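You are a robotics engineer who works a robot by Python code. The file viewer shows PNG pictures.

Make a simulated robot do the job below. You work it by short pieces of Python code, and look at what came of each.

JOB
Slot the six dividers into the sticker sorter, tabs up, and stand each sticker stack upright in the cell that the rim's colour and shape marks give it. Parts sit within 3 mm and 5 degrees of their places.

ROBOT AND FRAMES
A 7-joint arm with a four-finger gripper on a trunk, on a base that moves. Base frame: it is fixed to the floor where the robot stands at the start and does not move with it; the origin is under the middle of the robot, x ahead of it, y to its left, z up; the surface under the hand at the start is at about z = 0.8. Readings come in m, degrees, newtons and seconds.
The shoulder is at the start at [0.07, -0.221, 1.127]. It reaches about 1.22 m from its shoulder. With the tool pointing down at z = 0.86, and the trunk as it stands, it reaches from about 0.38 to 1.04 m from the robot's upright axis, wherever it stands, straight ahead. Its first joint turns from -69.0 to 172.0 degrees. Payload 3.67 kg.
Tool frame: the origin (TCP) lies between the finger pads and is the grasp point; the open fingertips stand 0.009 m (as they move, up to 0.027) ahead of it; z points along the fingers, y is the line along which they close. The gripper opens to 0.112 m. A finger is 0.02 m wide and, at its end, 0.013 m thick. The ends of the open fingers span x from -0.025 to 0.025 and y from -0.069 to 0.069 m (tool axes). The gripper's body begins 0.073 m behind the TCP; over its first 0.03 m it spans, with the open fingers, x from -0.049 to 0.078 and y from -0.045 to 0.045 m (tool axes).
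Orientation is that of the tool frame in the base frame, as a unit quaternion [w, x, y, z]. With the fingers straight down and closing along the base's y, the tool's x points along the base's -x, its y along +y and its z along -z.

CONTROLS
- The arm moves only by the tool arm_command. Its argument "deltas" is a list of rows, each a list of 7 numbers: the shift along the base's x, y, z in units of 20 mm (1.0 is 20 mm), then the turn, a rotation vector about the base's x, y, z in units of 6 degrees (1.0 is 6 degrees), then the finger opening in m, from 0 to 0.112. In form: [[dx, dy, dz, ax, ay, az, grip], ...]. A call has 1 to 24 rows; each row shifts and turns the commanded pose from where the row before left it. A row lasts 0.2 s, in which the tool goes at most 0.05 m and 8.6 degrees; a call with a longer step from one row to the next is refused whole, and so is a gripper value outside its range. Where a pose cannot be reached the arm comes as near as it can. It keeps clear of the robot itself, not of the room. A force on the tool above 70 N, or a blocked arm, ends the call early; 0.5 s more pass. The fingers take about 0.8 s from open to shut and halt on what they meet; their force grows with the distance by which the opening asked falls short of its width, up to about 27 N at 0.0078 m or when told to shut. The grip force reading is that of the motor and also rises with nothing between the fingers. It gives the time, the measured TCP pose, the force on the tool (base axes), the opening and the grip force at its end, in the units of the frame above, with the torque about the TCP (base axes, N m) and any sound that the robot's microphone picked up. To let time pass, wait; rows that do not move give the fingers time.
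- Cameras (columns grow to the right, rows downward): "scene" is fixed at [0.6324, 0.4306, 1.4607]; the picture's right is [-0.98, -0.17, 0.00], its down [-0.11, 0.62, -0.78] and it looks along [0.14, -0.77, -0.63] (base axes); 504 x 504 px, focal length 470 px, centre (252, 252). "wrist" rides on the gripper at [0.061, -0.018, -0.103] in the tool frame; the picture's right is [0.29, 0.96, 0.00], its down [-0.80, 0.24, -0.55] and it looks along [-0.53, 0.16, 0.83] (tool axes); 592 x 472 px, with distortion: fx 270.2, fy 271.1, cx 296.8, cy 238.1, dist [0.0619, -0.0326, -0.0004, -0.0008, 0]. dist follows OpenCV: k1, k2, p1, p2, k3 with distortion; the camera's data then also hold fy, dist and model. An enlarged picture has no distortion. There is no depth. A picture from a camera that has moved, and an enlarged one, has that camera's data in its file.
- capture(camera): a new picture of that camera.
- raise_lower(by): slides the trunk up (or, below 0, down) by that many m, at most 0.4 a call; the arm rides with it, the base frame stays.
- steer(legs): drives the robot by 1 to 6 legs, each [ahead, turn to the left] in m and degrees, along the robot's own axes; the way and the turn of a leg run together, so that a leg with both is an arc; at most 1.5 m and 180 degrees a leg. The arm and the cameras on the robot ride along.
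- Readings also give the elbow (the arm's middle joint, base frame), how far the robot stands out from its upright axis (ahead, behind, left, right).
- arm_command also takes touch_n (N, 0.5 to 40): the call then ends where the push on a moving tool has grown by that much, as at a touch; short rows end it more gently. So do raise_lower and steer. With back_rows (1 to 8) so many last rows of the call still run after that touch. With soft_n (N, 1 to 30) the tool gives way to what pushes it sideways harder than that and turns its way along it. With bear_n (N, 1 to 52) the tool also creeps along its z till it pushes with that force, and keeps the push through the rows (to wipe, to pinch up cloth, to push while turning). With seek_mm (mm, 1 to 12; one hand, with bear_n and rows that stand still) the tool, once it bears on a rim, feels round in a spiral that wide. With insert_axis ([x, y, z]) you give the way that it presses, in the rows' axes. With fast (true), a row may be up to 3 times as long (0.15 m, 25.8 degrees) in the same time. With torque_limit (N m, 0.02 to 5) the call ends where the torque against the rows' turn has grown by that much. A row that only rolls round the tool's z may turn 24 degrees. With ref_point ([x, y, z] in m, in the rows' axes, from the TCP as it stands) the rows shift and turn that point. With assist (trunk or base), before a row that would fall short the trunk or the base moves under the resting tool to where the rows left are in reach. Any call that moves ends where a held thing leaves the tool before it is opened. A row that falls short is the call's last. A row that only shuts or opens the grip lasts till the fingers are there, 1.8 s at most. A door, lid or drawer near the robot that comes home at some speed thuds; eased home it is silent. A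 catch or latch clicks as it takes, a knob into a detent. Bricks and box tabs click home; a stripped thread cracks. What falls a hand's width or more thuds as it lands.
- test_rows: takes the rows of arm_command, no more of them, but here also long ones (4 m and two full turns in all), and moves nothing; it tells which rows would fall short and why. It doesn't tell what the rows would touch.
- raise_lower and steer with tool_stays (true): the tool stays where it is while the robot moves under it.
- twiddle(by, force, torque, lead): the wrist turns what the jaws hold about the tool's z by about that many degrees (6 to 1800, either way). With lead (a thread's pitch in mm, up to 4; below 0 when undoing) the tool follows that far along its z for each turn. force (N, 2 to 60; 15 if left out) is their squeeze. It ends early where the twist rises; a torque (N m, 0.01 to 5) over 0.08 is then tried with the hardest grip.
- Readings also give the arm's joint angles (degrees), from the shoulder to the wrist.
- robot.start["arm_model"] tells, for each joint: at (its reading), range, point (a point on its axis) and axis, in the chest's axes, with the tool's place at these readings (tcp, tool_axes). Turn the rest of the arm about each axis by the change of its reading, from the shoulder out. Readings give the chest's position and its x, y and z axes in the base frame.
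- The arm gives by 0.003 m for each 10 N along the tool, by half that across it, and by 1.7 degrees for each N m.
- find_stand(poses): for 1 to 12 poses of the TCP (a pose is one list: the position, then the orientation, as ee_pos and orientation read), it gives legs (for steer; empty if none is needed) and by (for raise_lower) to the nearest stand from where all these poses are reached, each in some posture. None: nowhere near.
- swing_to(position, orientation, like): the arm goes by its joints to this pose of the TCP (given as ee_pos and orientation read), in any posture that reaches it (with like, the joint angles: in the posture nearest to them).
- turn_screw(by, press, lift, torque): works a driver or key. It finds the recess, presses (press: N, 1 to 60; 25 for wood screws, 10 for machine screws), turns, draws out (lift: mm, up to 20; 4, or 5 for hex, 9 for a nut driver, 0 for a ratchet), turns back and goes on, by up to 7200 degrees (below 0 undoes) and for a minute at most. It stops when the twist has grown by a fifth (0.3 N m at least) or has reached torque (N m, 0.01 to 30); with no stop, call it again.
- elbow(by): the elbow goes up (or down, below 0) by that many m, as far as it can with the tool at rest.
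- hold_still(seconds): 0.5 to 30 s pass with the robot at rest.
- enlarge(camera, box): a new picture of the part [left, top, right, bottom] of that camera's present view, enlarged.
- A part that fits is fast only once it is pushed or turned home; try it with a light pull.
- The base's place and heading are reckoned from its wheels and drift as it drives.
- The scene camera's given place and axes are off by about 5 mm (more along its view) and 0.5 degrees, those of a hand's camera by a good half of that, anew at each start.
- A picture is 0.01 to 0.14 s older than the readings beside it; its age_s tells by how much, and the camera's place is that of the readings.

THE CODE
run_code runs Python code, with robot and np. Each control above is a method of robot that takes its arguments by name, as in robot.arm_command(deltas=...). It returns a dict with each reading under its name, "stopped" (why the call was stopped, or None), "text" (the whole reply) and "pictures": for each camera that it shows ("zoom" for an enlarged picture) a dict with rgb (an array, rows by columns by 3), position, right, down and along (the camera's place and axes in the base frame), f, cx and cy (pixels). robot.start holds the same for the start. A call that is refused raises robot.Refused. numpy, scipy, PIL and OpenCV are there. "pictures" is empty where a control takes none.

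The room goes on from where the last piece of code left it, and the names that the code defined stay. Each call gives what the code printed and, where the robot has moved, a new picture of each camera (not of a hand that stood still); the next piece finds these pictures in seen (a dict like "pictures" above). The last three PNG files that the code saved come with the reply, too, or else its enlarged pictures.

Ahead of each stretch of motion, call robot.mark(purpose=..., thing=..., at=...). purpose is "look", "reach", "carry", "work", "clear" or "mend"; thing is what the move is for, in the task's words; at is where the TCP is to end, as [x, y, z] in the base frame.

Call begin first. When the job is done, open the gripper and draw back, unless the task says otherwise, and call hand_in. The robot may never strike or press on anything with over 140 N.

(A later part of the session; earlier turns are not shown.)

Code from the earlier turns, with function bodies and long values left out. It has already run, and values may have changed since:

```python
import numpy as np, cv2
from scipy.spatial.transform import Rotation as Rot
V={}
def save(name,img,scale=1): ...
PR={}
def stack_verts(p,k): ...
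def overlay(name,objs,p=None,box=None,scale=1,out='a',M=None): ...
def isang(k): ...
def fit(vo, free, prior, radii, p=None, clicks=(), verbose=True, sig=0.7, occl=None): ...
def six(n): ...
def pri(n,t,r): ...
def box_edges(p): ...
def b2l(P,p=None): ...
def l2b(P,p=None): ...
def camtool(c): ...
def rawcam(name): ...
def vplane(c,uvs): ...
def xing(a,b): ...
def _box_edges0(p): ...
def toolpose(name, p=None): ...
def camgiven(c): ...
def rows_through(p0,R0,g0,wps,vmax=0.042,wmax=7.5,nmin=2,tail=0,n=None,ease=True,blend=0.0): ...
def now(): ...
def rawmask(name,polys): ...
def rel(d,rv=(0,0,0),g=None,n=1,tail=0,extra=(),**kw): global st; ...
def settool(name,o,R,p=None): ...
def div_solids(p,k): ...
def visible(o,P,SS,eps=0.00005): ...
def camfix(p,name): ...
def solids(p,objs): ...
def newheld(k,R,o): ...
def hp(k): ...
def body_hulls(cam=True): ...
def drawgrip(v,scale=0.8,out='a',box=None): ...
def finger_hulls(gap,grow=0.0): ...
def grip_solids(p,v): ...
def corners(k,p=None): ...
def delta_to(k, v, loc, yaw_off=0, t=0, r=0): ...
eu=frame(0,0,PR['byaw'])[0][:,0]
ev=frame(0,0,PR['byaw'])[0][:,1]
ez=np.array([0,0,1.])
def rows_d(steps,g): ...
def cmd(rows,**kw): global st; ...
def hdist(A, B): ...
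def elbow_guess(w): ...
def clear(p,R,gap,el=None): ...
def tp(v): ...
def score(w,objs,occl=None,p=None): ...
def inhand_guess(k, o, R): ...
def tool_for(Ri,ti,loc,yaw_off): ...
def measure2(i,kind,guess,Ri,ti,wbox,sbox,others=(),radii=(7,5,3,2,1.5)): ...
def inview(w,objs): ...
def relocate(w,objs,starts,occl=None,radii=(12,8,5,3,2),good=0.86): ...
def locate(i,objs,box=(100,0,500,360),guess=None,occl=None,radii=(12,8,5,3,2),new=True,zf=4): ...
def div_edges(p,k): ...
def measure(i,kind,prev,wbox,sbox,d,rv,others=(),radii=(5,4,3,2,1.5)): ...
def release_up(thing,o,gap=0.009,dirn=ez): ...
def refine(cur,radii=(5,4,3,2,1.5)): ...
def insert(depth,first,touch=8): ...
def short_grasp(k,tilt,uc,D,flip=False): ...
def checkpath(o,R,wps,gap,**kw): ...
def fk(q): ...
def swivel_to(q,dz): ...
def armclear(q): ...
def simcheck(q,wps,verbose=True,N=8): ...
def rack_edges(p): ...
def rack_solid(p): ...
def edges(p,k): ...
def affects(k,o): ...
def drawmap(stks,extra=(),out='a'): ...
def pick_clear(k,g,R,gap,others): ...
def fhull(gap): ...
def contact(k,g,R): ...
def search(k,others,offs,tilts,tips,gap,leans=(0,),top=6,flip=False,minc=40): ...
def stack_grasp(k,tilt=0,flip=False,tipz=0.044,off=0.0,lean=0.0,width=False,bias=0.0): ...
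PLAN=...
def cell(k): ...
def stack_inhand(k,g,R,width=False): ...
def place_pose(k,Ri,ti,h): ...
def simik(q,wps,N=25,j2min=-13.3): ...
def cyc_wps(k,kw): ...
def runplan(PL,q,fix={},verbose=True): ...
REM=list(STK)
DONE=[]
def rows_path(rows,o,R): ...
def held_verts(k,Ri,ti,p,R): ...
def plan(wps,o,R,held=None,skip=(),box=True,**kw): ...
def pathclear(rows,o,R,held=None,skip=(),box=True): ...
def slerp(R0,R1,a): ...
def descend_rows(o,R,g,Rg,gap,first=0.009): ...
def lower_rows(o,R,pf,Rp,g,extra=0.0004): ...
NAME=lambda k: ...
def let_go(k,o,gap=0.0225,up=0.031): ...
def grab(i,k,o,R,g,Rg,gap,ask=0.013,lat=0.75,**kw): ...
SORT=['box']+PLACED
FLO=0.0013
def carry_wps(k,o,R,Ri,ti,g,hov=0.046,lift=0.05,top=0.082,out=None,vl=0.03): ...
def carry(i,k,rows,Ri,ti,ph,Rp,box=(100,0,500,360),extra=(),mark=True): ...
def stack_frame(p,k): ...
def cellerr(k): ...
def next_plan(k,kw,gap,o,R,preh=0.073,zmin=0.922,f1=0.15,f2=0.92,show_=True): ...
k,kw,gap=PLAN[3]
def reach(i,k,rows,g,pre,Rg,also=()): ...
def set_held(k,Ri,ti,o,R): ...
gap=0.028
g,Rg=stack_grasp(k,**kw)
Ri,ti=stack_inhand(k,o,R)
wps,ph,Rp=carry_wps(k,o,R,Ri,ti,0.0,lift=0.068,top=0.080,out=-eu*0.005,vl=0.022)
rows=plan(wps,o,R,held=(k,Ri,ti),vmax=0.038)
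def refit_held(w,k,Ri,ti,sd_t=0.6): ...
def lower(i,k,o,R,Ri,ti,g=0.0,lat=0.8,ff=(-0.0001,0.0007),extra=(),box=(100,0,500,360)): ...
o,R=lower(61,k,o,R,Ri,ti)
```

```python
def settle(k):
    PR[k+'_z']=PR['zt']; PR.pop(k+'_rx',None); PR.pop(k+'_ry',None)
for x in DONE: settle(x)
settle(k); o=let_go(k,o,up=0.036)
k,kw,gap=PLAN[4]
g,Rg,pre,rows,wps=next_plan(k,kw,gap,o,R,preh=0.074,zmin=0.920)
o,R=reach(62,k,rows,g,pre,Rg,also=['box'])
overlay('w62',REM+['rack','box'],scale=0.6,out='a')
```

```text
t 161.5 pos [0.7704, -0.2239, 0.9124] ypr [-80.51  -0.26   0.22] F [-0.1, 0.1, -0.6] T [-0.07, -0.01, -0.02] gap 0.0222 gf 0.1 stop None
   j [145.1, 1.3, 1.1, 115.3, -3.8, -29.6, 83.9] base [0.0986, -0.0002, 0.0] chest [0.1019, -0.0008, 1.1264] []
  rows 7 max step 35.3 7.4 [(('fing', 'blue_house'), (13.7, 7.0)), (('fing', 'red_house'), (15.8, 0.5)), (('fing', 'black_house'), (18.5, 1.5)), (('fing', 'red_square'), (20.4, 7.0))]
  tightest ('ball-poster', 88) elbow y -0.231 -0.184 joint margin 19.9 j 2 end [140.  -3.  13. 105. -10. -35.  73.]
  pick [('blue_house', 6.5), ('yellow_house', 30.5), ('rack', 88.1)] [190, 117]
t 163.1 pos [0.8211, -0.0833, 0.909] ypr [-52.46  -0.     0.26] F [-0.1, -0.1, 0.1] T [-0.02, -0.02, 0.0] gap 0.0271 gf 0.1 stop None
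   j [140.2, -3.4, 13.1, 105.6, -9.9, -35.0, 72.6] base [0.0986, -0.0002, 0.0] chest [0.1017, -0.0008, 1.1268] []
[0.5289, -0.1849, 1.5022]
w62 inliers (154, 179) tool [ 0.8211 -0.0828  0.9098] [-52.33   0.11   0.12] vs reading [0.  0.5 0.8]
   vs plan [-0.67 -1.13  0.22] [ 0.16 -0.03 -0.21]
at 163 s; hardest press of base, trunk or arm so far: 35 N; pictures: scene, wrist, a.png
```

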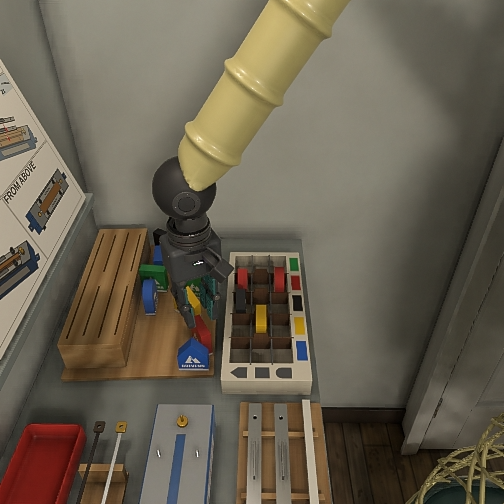

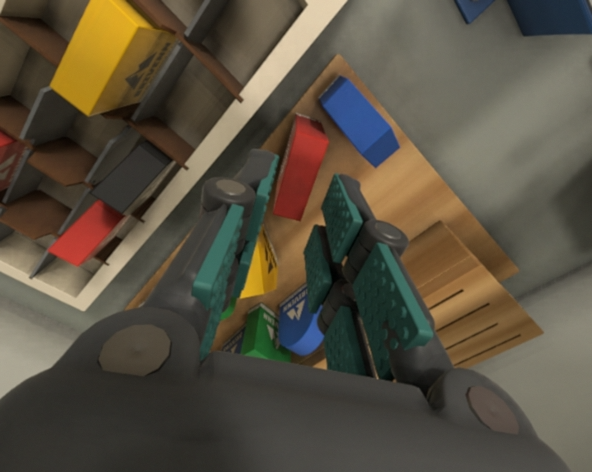

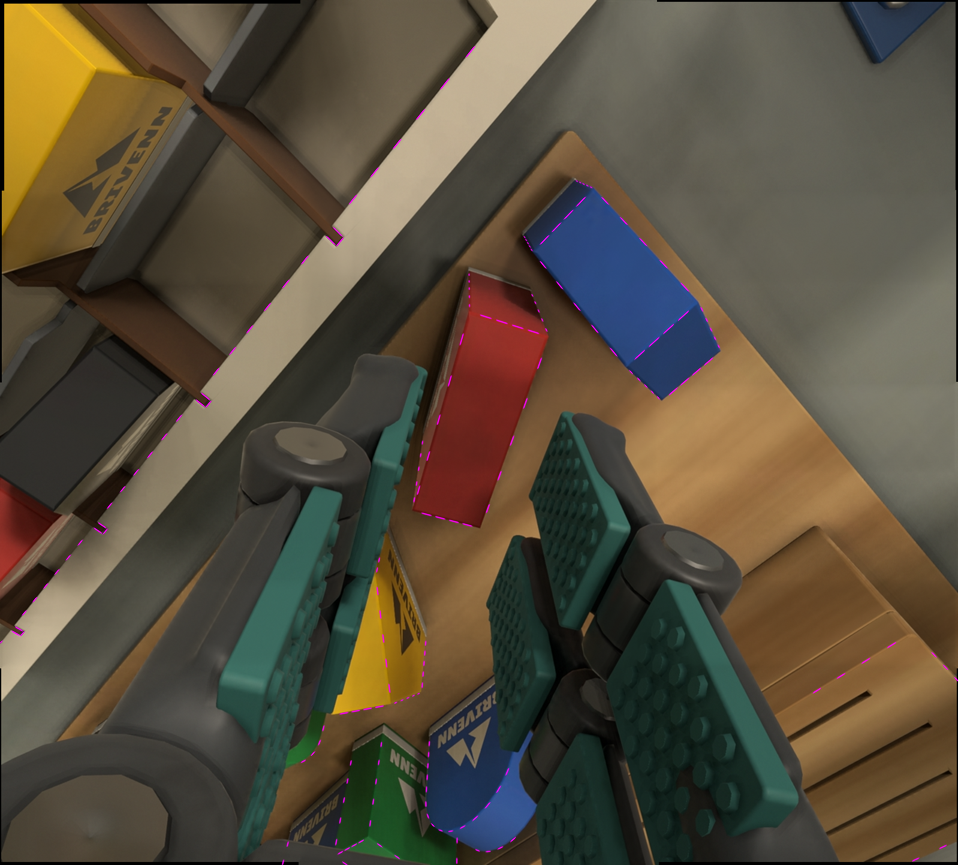

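```python
kw=dict(off=-0.008,tipz=0.0425); g,Rg=stack_grasp(k,**kw)
o,R=grab(63,k,o,R,g,Rg,gap,ask=0.0,also=['box'])
Ri,ti=stack_inhand(k,o,R); print(ti*1000)
set_held(k,Ri,ti,o,R)
overlay('w63',REM+['rack'],scale=0.5,out='a')
wps,ph,Rp=carry_wps(k,o,R,Ri,ti,0.0,lift=0.062,top=0.080,hov=0.050,vl=0.024)
rows=plan(wps,o,R,held=(k,Ri,ti),vmax=0.038); print(np.array(rows).round(2))
```

```text
t 165.4 pos [0.8222, -0.0825, 0.8755] ypr [-51.7   -0.31   0.15] F [0.3, 0.1, 0.1] T [0.01, -0.01, 0.01] gap 0.0185 gf 27.1 stop None
   j [137.4, -4.3, 12.5, 105.4, -10.5, -32.3, 72.8] base [0.0986, -0.0002, 0.0] chest [0.1014, -0.0006, 1.1277] []
w63 inliers (86, 98) tool [ 0.8218 -0.0807  0.8773] [-51.8   -0.31   0.2 ] vs reading [-0.4  1.8  1.8]
   vs plan [ 0.03  0.95 -0.79] [-0.12 -0.35  0.32]
[ 7.929   0.4    66.8714]
  rows 12 max step 37.3 6.4 [(('fing', 'blue_house'), (7.7, 0.5)), (('held', 'blue_house'), (7.7, 0.5)), (('held', 'tabS'), (9.0, 12.0)), (('held', 'tabL'), (14.2, 11.0))]
  tightest ('body-shelf', 82) elbow y -0.241 -0.175 joint margin 18.8 j 1 end [149.   2.  -0. 120.  -4. -29.  83.]
[[ 0.    0.    0.59  0.    0.    0.    0.  ]
 [ 0.    0.    1.18  0.    0.    0.    0.  ]
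 [ 0.    0.    1.18  0.    0.    0.    0.  ]
 [-0.25 -0.45  1.06 -0.    0.   -0.21  0.  ]
 [-0.9  -1.63 -0.   -0.    0.01 -1.06  0.  ]
 [-0.9  -1.63 -0.   -0.    0.01 -1.06  0.  ]
 [-0.9  -1.63 -0.   -0.    0.01 -1.06  0.  ]
 [-0.9  -1.63 -0.   -0.    0.01 -1.06  0.  ]
 [-0.39 -0.7  -0.44 -0.    0.   -0.32  0.  ]
 [-0.01 -0.01 -0.77 -0.    0.   -0.    0.  ]
 [ 0.    0.   -0.34  0.    0.    0.    0.  ]
 [ 0.    0.    0.    0.    0.    0.    0.  ]]
at 165 s; hardest press of base, trunk or arm so far: 35 N; pictures: scene, wrist, a.png
```

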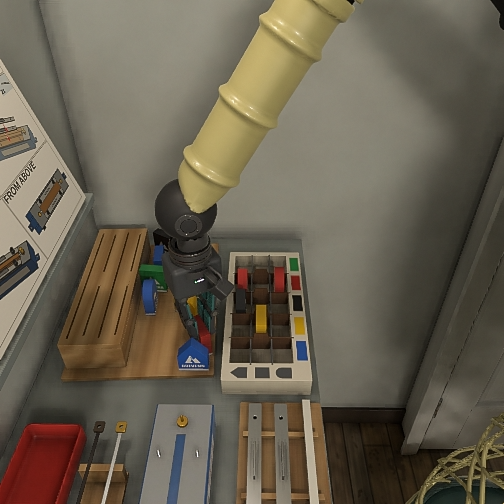

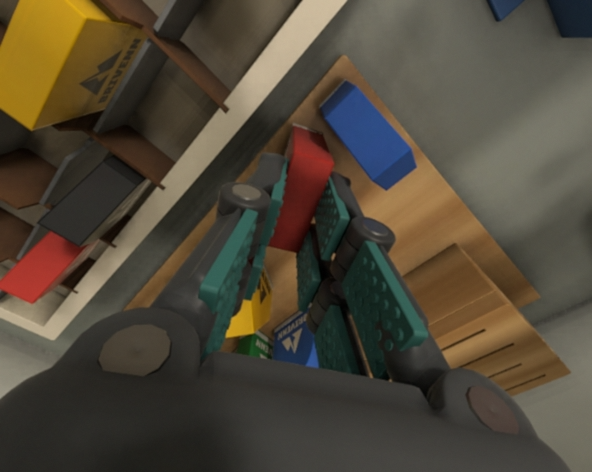

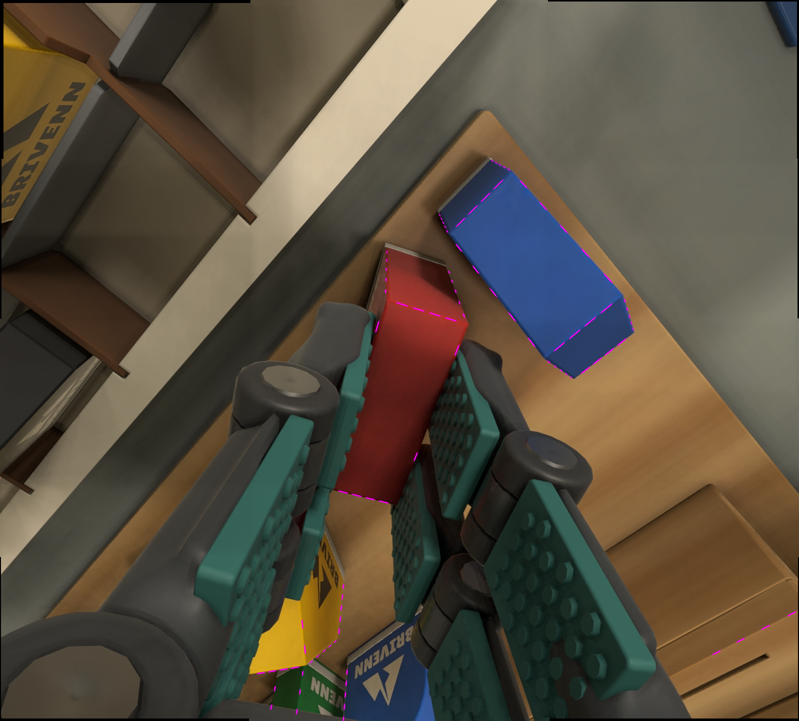

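```python
o,R=carry(64,k,rows,Ri,ti,ph,Rp)
Ri2,ti2=refit_held('w64',k,Ri,ti)
overlay('w64',SORT+DONE+[k],scale=0.6,out='a')
```

```text
t 168.0 pos [0.737, -0.2369, 0.9269] ypr [-80.59   0.11  -0.4 ] F [-0.5, 0.0, -0.4] T [0.0, 0.02, -0.01] gap 0.0179 gf 26.8 stop None
   j [148.5, 2.5, 0.1, 119.6, -4.3, -29.3, 83.1] base [0.0986, -0.0002, 0.0] chest [0.1016, 0.0, 1.1267] []
[0.4742, -0.2432, 1.5521]
w64 inliers (264, 365) tool [ 0.7374 -0.2347  0.9268] [-80.65   0.14  -0.4 ] vs reading [ 0.4  2.2 -0.1]
   vs plan [0.62 0.01 0.78] [ 0.38  0.47 -0.13]
   stack vs cell [ 0.16  0.43 50.84]
   in-hand change mm [ 0.41 -0.7  -0.64] deg [ 0.91  0.17 -0.11] (20, 21)
at 168 s; hardest press of base, trunk or arm so far: 35 N; pictures: scene, wrist, a.png
```

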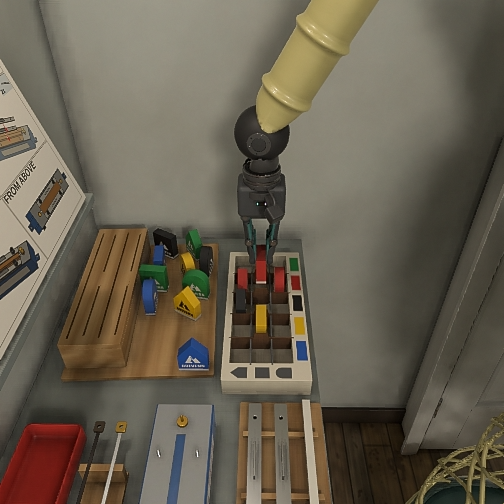

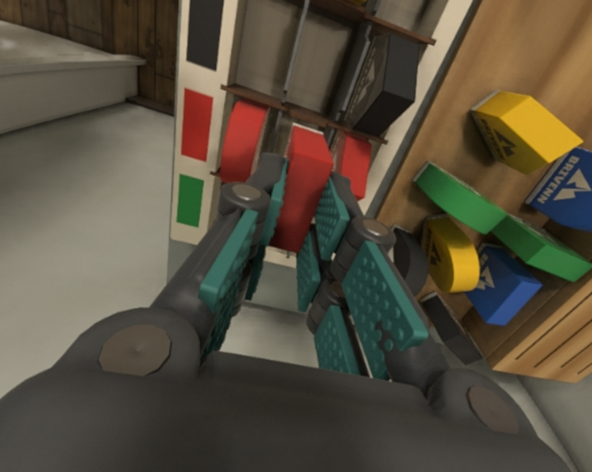

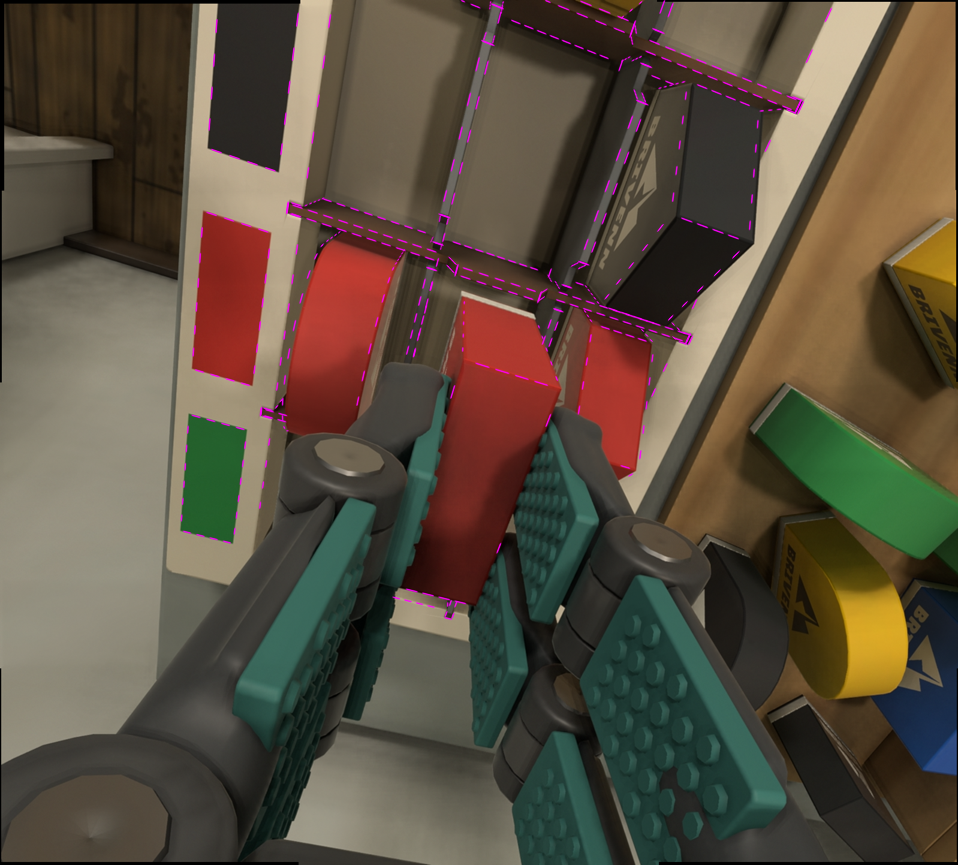

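```python
o,R=lower(65,k,o,R,Ri,ti,ff=(0.0001,0.0003))
overlay('w65',SORT+DONE+[k],scale=0.6,out='a')
def fingclear(o,R,gap,k): 
    H=[h@R.as_matrix().T+o for h in fhull(gap)]
    return sorted([(round(min(hdist(A,stack_verts(PR,x)) for A in H)*1000,1),x) for x in DONE if x!=k])[:3]
print(fingclear(o,R,0.0225,k))
```

```text
t 170.4 pos [0.736, -0.2349, 0.8769] ypr [-80.59  -0.42   0.21] F [0.0, 0.1, -0.5] T [0.02, 0.01, 0.0] gap 0.0179 gf 26.7 stop None
   j [143.7, 1.6, -0.2, 119.9, -3.9, -23.5, 82.9] base [0.0986, -0.0002, 0.0] chest [0.1018, 0.0001, 1.1267] []
w65 inliers (215, 305) tool [ 0.7369 -0.2337  0.8778] [-80.6   -0.31  -0.01] vs reading [0.9 1.2 0.9]
   vs plan [0.09 1.02 0.48] [-0.01  0.01 -0.08]
   stack vs cell (array([0.26, 0.99, 0.48]), np.float64(-0.08))
[(2.3, 'red_house'), (3.1, 'red_round'), (15.8, 'black_house')]
at 170 s; hardest press of base, trunk or arm so far: 35 N; pictures: scene, wrist, a.png
```

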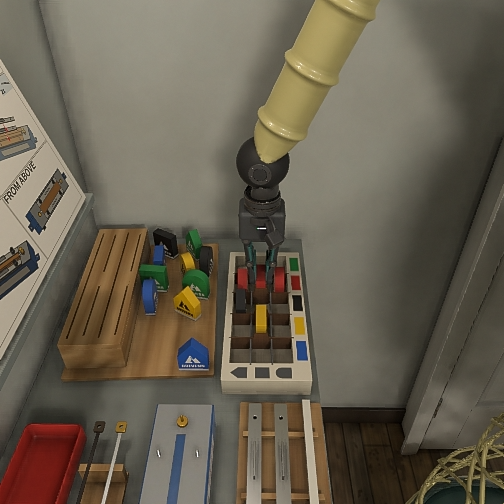

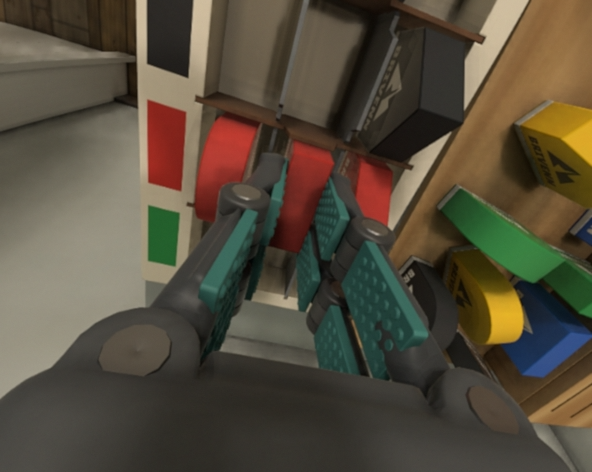

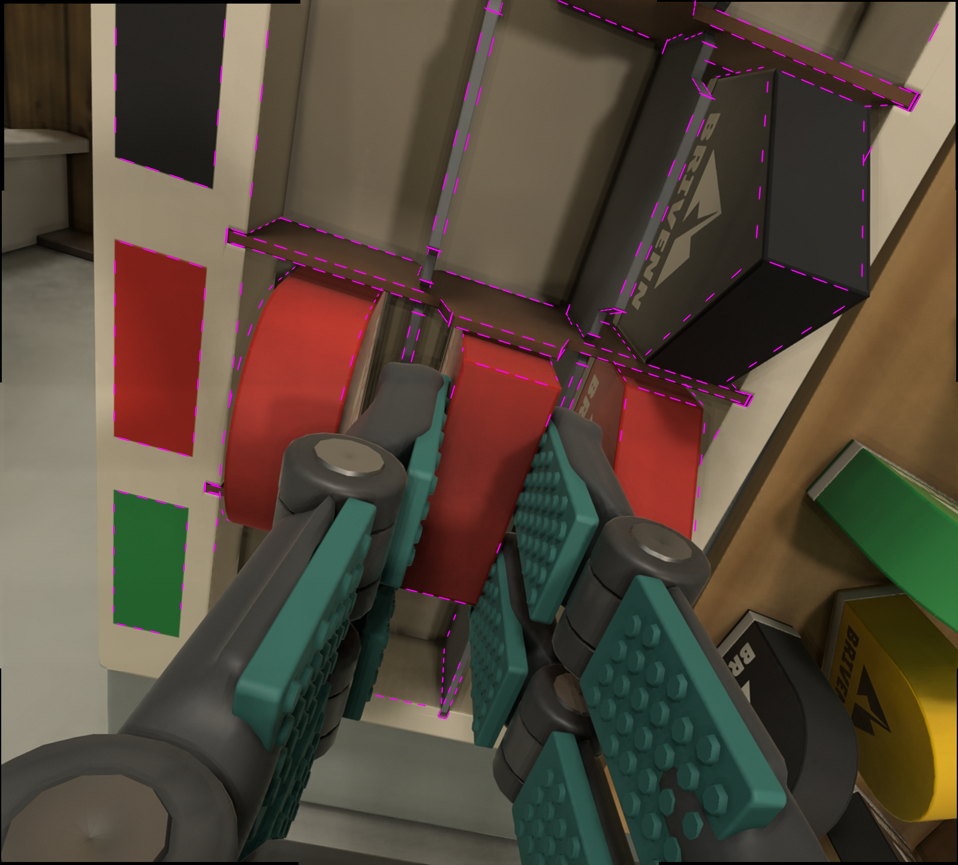

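```python
cmd(rows_d([-ez*0.0015-ev*0.0003,-ez*0.0003],0.0)+[[0,0,0,0,0,0,0.0]],touch_n=2.5)
o,R=locate(66,SORT,occl=SORT+DONE+[k],guess=(o-ez*0.001,R)); set_held(k,Ri,ti,o,R); print(cellerr(k),fingclear(o,R,0.022,k))
save('a',V['w66']['rgb'][350:1000,400:1100],0.8)
```

```text
t 171.3 pos [0.736, -0.2353, 0.8767] ypr [-80.59  -0.26   0.22] F [-0.2, -0.2, 1.6] T [0.04, 0.04, -0.02] gap 0.0179 gf 26.1 stop stopped in row 2: the force on the tool changed by as much as was asked; the commanded pose now lies on the row's line, as far along as the tool got
   j [143.6, 1.7, -0.2, 119.9, -3.9, -23.5, 82.8] base [0.0986, -0.0002, 0.0] chest [0.1016, 0.0001, 1.1267] []
w66 inliers (213, 304) tool [ 0.7371 -0.2342  0.8768] [-80.58  -0.25   0.04] vs reading [1.1 1.1 0.1]
   vs plan [ 0.16 -0.46  0.03] [ 0.07 -0.04  0.02]
(array([ 0.4 ,  0.58, -0.48]), np.float64(-0.06)) [(2.5, 'red_house'), (3.4, 'red_round'), (15.7, 'black_house')]
at 171 s; hardest press of base, trunk or arm so far: 35 N; pictures: scene, wrist, a.png
```

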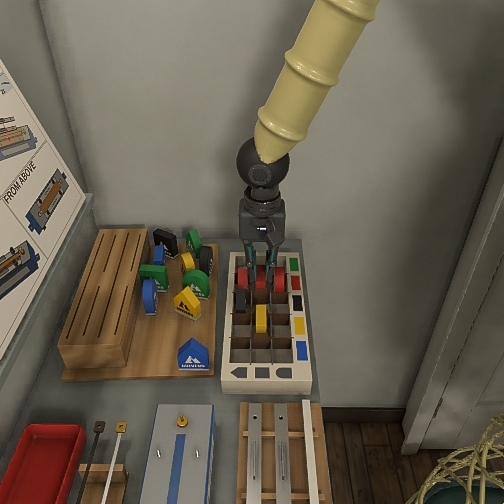

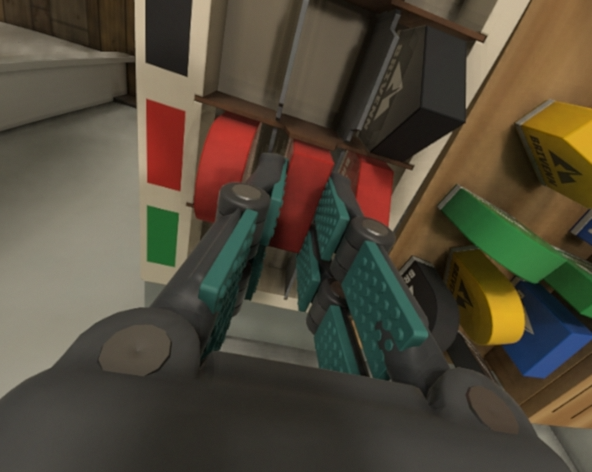

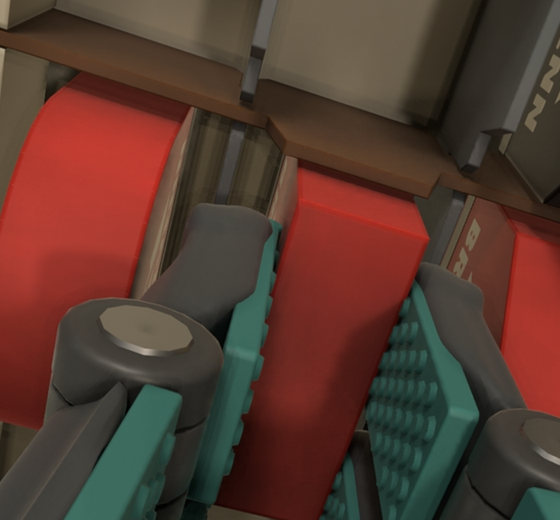

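```python
def lower(i,k,o,R,Ri,ti,g=0.0,lat=0.8,ff=(0.0,0.0003),extra=(),box=(100,0,500,360)):
    pf,Rp=place_pose(k,Ri,ti,FLO); pg=pf.copy(); pg[:2]=o[:2]+lat*(pf-o)[:2]+(ff[0]*eu+ff[1]*ev)[:2]
    rows=lower_rows(o,R,pg,Rp,g,extra=0.0002); rows=rows[:-1]+rows_d([-ez*0.0016],g)+rows[-1:]
    cmd(rows,touch_n=3)
    set_held(k,Ri,ti,pf,Rp)
    o,R=locate(i,SORT+list(extra),box=box,occl=SORT+DONE+REM+[k],guess=(pf,Rp))
    set_held(k,Ri,ti,o,R); print('   stack vs cell',cellerr(k),fingclear(o,R,0.0225,k))
    return o,R
settle(k); o=let_go(k,o,gap=0.022,up=0.036)
k,kw,gap=PLAN[5]; kw=dict(tipz=0.041,flip=True)
g,Rg,pre,rows,wps=next_plan(k,kw,gap,o,R,preh=0.074,zmin=0.920)
o,R=reach(67,k,rows,g,pre,Rg,also=SORT)
overlay('w67',REM+['rack']+SORT+DONE,scale=0.6,out='a')
```

```text
t 172.8 pos [0.7357, -0.2348, 0.9139] ypr [-80.51  -0.83   0.26] F [-0.4, -1.2, -0.2] T [-0.02, 0.0, 0.01] gap 0.0218 gf 0.1 stop None
   j [147.5, 1.1, -0.3, 120.1, -3.3, -27.0, 82.6] base [0.0986, -0.0002, 0.0] chest [0.1017, 0.0001, 1.1266] []
  rows 15 max step 22.9 7.5 [(('fing', 'blue_house'), (12.0, 13.5)), (('fing', 'red_house'), (13.9, 0.5)), (('fing', 'black_house'), (18.7, 6.0)), (('fing', 'red_round'), (19.4, 0.5))]
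  tightest ('ball-poster', 82) elbow y -0.248 -0.231 joint margin 22.5 j 1 end [136.   4.  25. 104. -32. -40.  32.]
  pick [('rack', 92.0)] [110, 110]
t 176.1 pos [0.8186, -0.0331, 0.9089] ypr [ 9.76 -0.12  0.1 ] F [-1.0, 0.7, -0.5] T [-0.03, -0.03, -0.01] gap 0.0283 gf 0.1 stop None
   j [135.8, 4.1, 25.8, 104.1, -32.7, -40.2, 32.7] base [0.0986, -0.0002, 0.0] chest [0.1017, 0.0003, 1.1263] []
[0.5545, -0.2442, 1.4791]
w67 inliers (123, 154) tool [ 0.819  -0.0319  0.9092] [ 9.69 -0.16  0.06] vs reading [0.4 1.2 0.3]
   vs plan [-0.34 -1.01 -0.44] [ 0.09 -0.14 -0.07]
at 176 s; hardest press of base, trunk or arm so far: 35 N; pictures: scene, wrist, a.png
```

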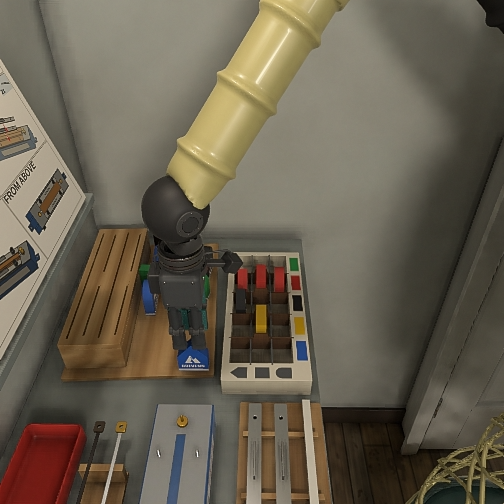

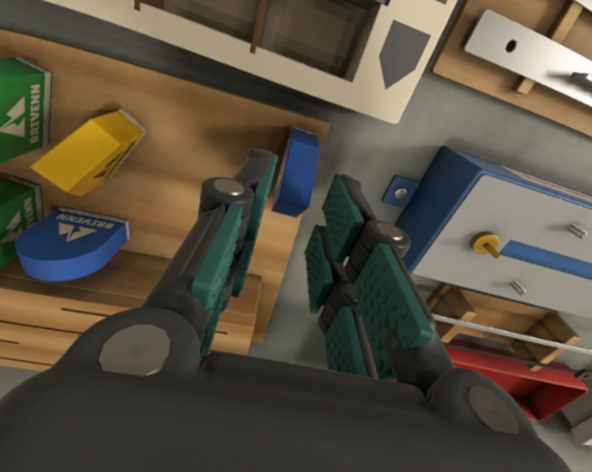

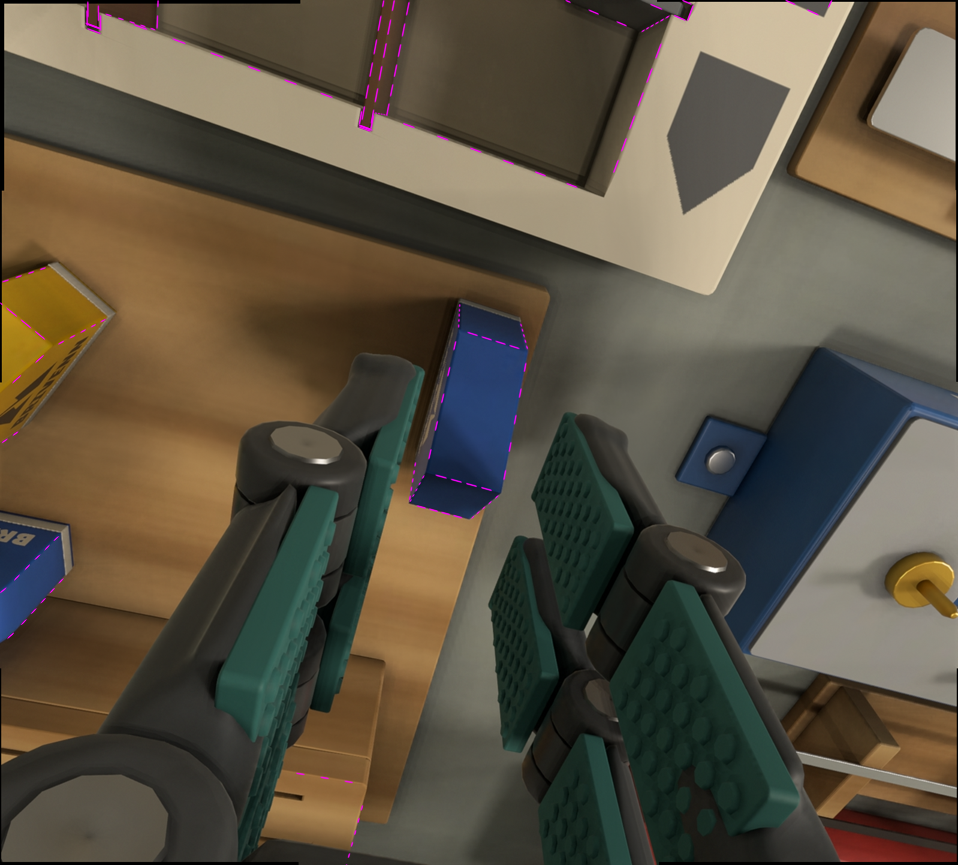

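```python
o,R=grab(68,k,o,R,g,Rg,gap,ask=0.0,also=SORT)
Ri,ti=stack_inhand(k,o,R); print(ti*1000)
set_held(k,Ri,ti,o,R)
overlay('w68',REM+['rack']+SORT,scale=0.5,out='a')
ph,Rp=place_pose(k,Ri,ti,0.046)
wps=[(o+ez*0.018,R,0.0,0.022),(o+ez*0.056+(ph-o)*[0.12,0.12,0],slerp(R,Rp,0.25),0.0,0.024),(ph+ez*0.012,slerp(R,Rp,0.98),0.0,0.03),(ph,Rp,0.0,0.014)]
rows=plan(wps,o,R,held=(k,Ri,ti))
```

```text
t 178.3 pos [0.8187, -0.0314, 0.8774] ypr [ 9.76 -0.12  0.1 ] F [0.0, 0.0, -0.3] T [0.03, -0.02, 0.01] gap 0.0179 gf 27.0 stop None
   j [133.4, 2.8, 24.7, 103.8, -33.1, -37.4, 33.1] base [0.0986, -0.0002, 0.0] chest [0.1017, 0.0001, 1.1263] []
w68 inliers (33, 42) tool [ 0.8197 -0.0302  0.8759] [ 9.75 -0.15  0.18] vs reading [ 1.   1.2 -1.5]
   vs plan [ 0.37  0.69 -0.73] [ 0.2  -0.12 -0.  ]
[ 0.9494  0.4    65.462 ]
  rows 15 max step 16.4 8.1 [(('held', 'tabS'), (14.1, 15.0)), (('held', 'sorter'), (16.0, 15.0)), (('held', 'yellow_square'), (19.0, 14.0)), (('fing', 'sorter'), (41.7, 0.5))]
  tightest ('ball-shelf', 82) elbow y -0.237 -0.119 joint margin 12.6 j 2 end [147. -10.  12. 116.   4. -30.  94.]
at 178 s; hardest press of base, trunk or arm so far: 35 N; pictures: scene, wrist, a.png
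```

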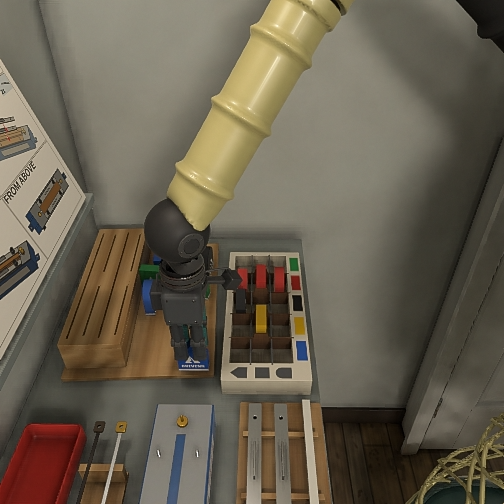

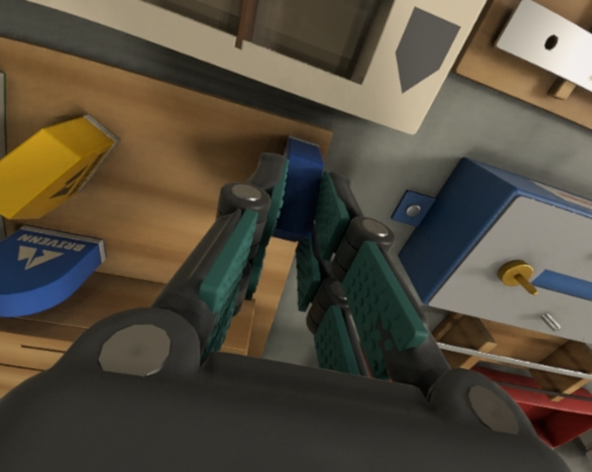

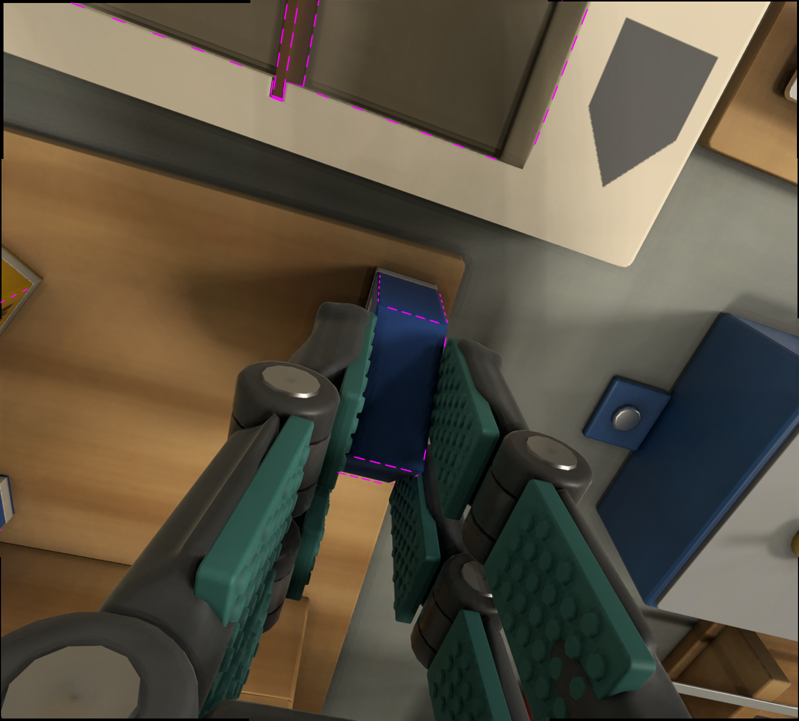

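```python
o,R=carry(69,k,rows,Ri,ti,ph,Rp)
Ri2,ti2=refit_held('w69',k,Ri,ti)
overlay('w69',SORT+DONE+[k],scale=0.6,out='a')
```

```text
t 181.4 pos [0.7436, -0.0578, 0.923] ypr [-80.51  -0.17   0.15] F [0.4, 0.0, 0.4] T [0.02, 0.0, 0.01] gap 0.0179 gf 26.6 stop None
   j [147.6, -10.7, 12.3, 115.7, 4.1, -30.5, 92.9] base [0.0986, -0.0002, 0.0] chest [0.1017, 0.0004, 1.127] []
[0.4754, -0.1169, 1.539]
w69 inliers (300, 331) tool [ 0.7432 -0.057   0.9229] [-80.17  -0.13   0.  ] vs reading [-0.4  0.8 -0.1]
   vs plan [-0.37 -0.63  2.31] [ 0.02 -0.    0.35]
   stack vs cell [-0.47 -0.54 48.31]
   in-hand change mm [-0.48 -0.1   1.64] deg [ 0.57  0.06 -0.51] (20, 25)
at 181 s; hardest press of base, trunk or arm so far: 35 N; pictures: scene, wrist, a.png
```

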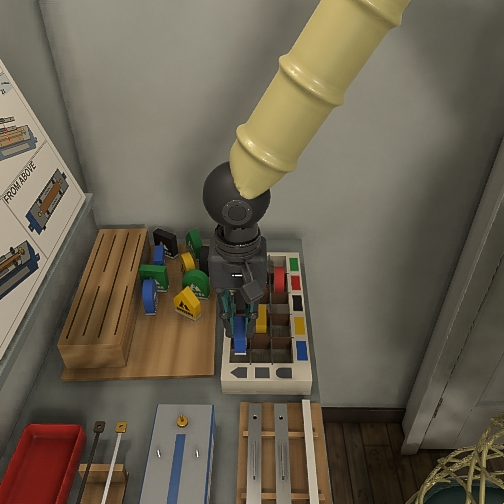

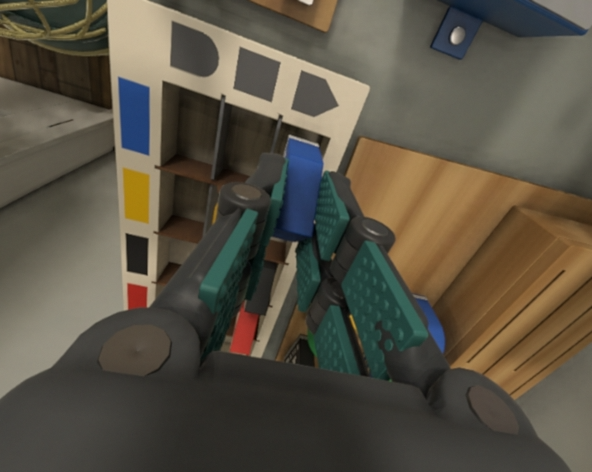

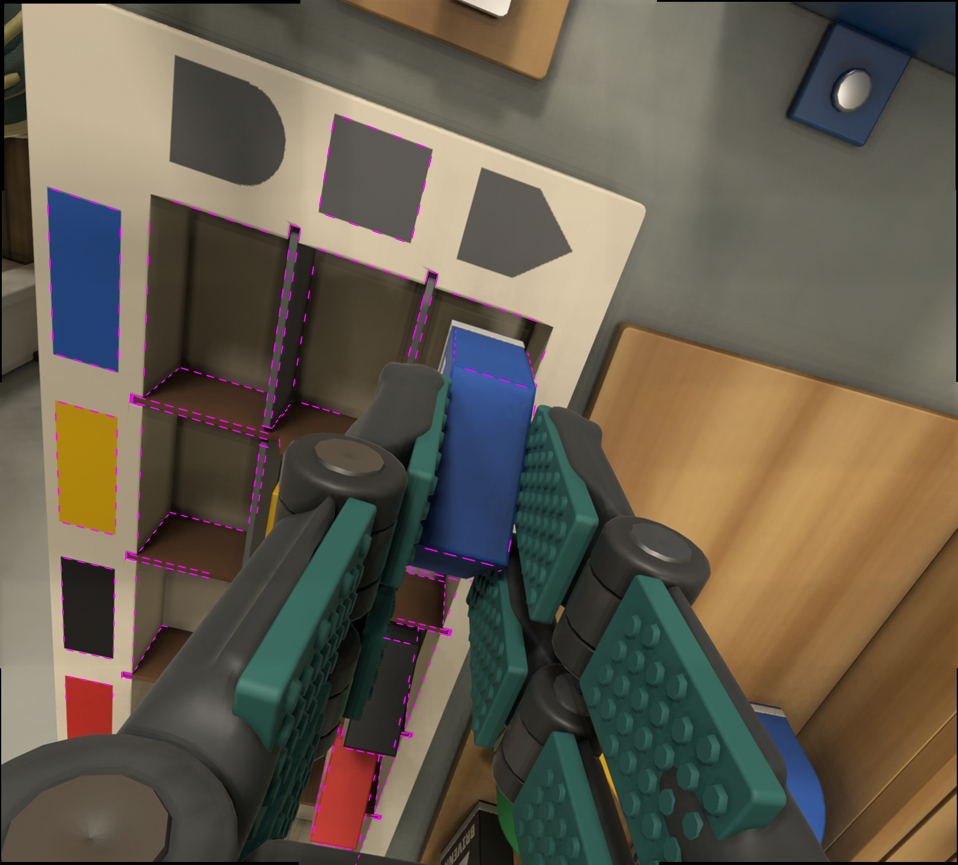

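```python
ti=np.array([ti2[0],ti[1],ti2[2]])
o,R=lower(70,k,o,R,Ri,ti)
overlay('w70',SORT+DONE+[k],scale=0.5,out='a')
```

```text
t 184.1 pos [0.7439, -0.0566, 0.8762] ypr [-80.92  -0.26   0.22] F [-0.3, -0.1, 1.0] T [-0.01, 0.03, -0.01] gap 0.0179 gf 27.2 stop stopped in row 6: the force on the tool changed by as much as was asked; the commanded pose now lies on the row's line, as far along as the tool got
   j [143.2, -11.4, 12.0, 115.6, 3.5, -26.1, 93.9] base [0.0986, -0.0002, 0.0] chest [0.1015, 0.0003, 1.1272] []
w70 inliers (200, 240) tool [ 0.7428 -0.0559  0.8766] [-80.86  -0.2   -0.04] vs reading [-1.1  0.7  0.4]
   vs plan [-0.65  0.   -0.96] [-0.06  0.03 -0.33]
   stack vs cell (array([-0.68,  0.04, -0.96]), np.float64(-0.33)) [(6.4, 'yellow_square'), (63.5, 'black_house'), (117.4, 'red_square')]
at 184 s; hardest press of base, trunk or arm so far: 35 N; pictures: scene, wrist, a.png
```

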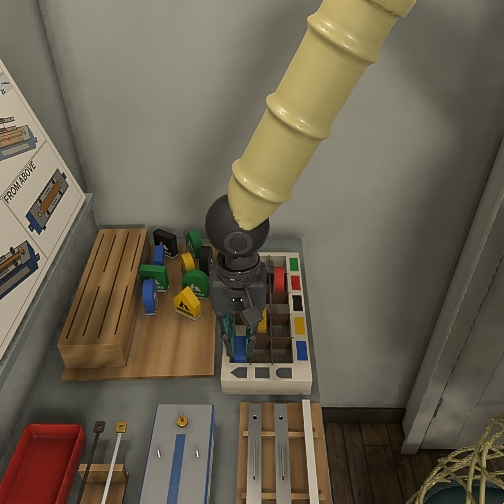

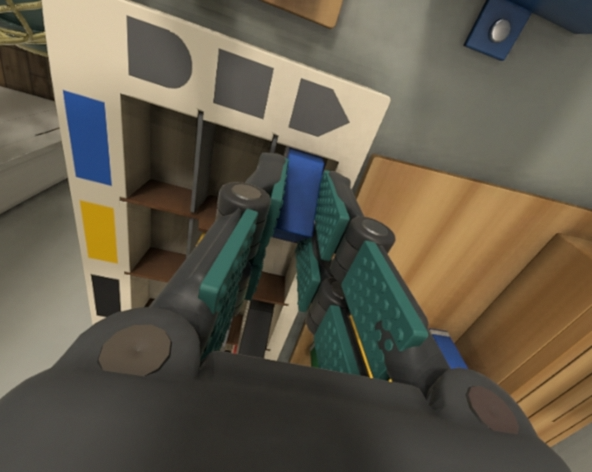

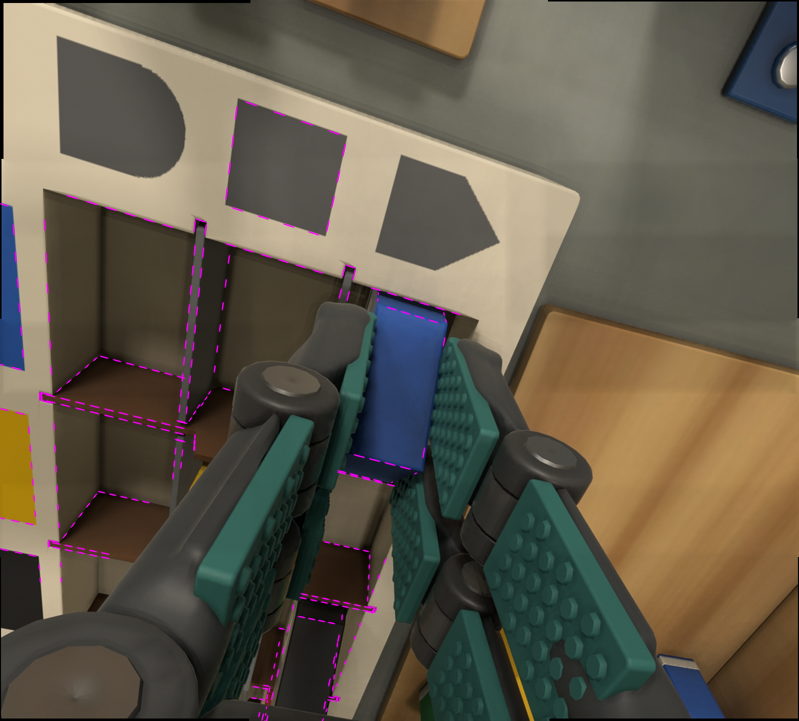

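```python
settle(k); o=let_go(k,o,gap=0.0225,up=0.036)
k,kw,gap=PLAN[6]; kw=dict(tipz=0.0415)
g,Rg,pre,rows,wps=next_plan(k,kw,gap,o,R,preh=0.074,zmin=0.918)
o,R=reach(71,k,rows,g,pre,Rg,also=SORT)
overlay('w71',REM+['rack']+SORT+DONE,scale=0.6,out='a')
```

```text
t 185.4 pos [0.742, -0.058, 0.9127] ypr [-80.92  -0.26   0.22] F [0.7, -0.1, -0.3] T [-0.01, 0.01, -0.03] gap 0.0223 gf 0.0 stop None
   j [146.7, -10.9, 12.4, 115.8, 3.9, -29.5, 93.6] base [0.0986, -0.0002, 0.0] chest [0.102, 0.0002, 1.1272] []
  rows 11 max step 20.4 7.3 [(('fing', 'yellow_house'), (11.8, 10.0)), (('fing', 'blue_house'), (14.2, 0.5)), (('fing', 'green_round'), (20.9, 10.0)), (('fing', 'yellow_square'), (25.1, 0.5))]
  tightest ('ball-shelf', 72) elbow y -0.277 -0.118 joint margin 12.4 j 2 end [136.   7.  15. 100. -24. -40.  46.]
  pick [('green_round', 8.5), ('blue_round', 27.4), ('rack', 61.2)] [103, 103]
t 188.0 pos [0.8627, -0.1503, 0.9093] ypr [-21.68  -0.09   0.13] F [-0.2, 0.8, 0.1] T [-0.02, -0.01, 0.01] gap 0.0271 gf 0.0 stop None
   j [136.4, 7.1, 14.8, 100.7, -24.0, -39.8, 46.4] base [0.0986, -0.0002, 0.0] chest [0.1016, 0.0004, 1.127] []
[0.5526, -0.2814, 1.4778]
w71 inliers (145, 198) tool [ 0.8642 -0.15    0.9089] [-21.6    0.11   0.16] vs reading [ 1.5  0.3 -0.4]
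   vs plan [-0.12 -1.03 -0.72] [ 0.19  0.05 -0.18]
at 188 s; hardest press of base, trunk or arm so far: 35 N; pictures: scene, wrist, a.png
```

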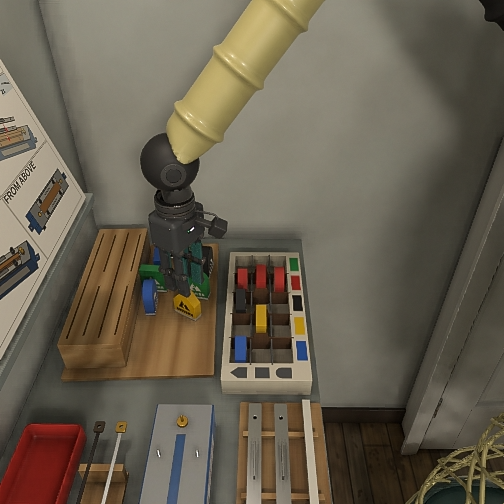

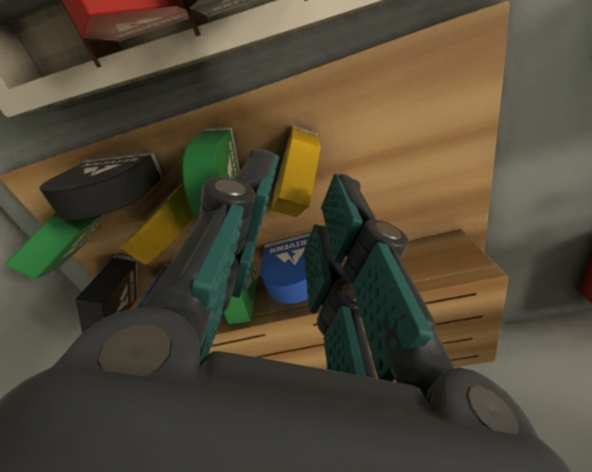

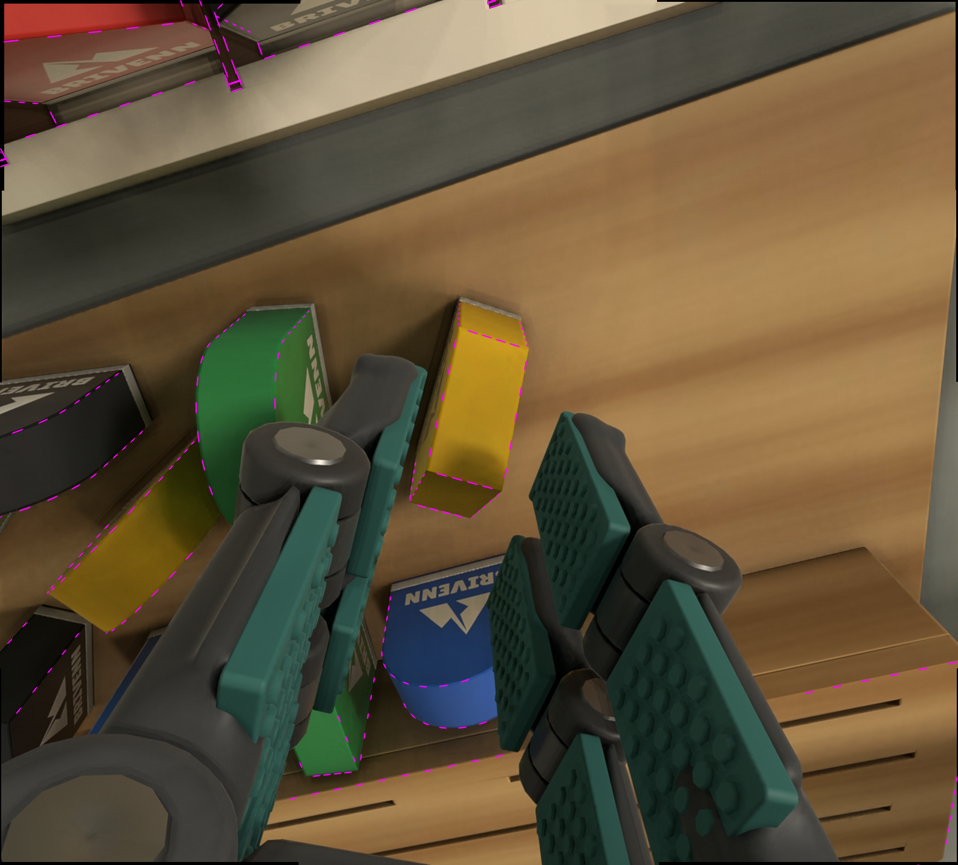

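```python
o,R=grab(72,k,o,R,g,Rg,gap,ask=0.0)
Ri,ti=stack_inhand(k,o,R); print(ti*1000)
set_held(k,Ri,ti,o,R)
overlay('w72',REM+['rack'],scale=0.5,out='a')
wps,ph,Rp=carry_wps(k,o,R,Ri,ti,0.0,lift=0.045,top=0.074,hov=0.046,vl=0.024,out=ev*0.004)
wps[1]=(wps[1][0],slerp(R,Rp,0.15),*wps[1][2:])
rows=plan(wps,o,R,held=(k,Ri,ti),vmax=0.038); print(np.array(rows).round(2))
```

```text
t 190.1 pos [0.8631, -0.1508, 0.8775] ypr [-21.09  -0.07   0.25] F [-0.5, 0.0, 0.3] T [0.08, 0.05, 0.02] gap 0.018 gf 26.9 stop None
   j [133.9, 6.7, 14.4, 100.6, -24.8, -37.4, 46.6] base [0.0986, -0.0002, 0.0] chest [0.1017, 0.0001, 1.1267] []
w72 inliers (71, 87) tool [ 0.864  -0.1486  0.878 ] [-21.11   0.07   0.31] vs reading [0.9 2.2 0.5]
   vs plan [-0.28  0.38  0.87] [ 0.32 -0.05  0.32]
[-0.1787  0.4    67.5752]
  rows 14 max step 22.8 7.6 [(('held', 'blue_house'), (10.9, 14.0)), (('held', 'black_house'), (11.6, 14.0)), (('fing', 'green_round'), (13.8, 0.5)), (('held', 'tabS'), (13.9, 13.0))]
  tightest ('body-shelf', 66) elbow y -0.279 -0.158 joint margin 16.7 j 2 end [147.  -6.   9. 116.   1. -30.  90.]
[[-0.01  0.05  0.56  0.    0.    0.    0.  ]
 [-0.02  0.1   1.12  0.    0.    0.    0.  ]
 [-0.15  0.1   1.13 -0.    0.   -0.57  0.  ]
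 [-0.39  0.13  0.89 -0.    0.01 -1.18  0.  ]
 [-0.73  0.22 -0.   -0.    0.01 -1.27  0.  ]
 [-0.73  0.22 -0.   -0.    0.01 -1.27  0.  ]
 [-0.73  0.22 -0.   -0.    0.01 -1.27  0.  ]
 [-0.73  0.22 -0.   -0.    0.01 -1.27  0.  ]
 [-0.73  0.22 -0.   -0.    0.01 -1.27  0.  ]
 [-0.73  0.22 -0.   -0.    0.01 -1.27  0.  ]
 [-0.57  0.19 -0.41 -0.    0.   -0.51  0.  ]
 [-0.05  0.02 -0.71 -0.    0.   -0.03  0.  ]
 [ 0.    0.   -0.33  0.    0.    0.    0.  ]
 [ 0.    0.    0.    0.    0.    0.    0.  ]]
at 190 s; hardest press of base, trunk or arm so far: 35 N; pictures: scene, wrist, a.png
```

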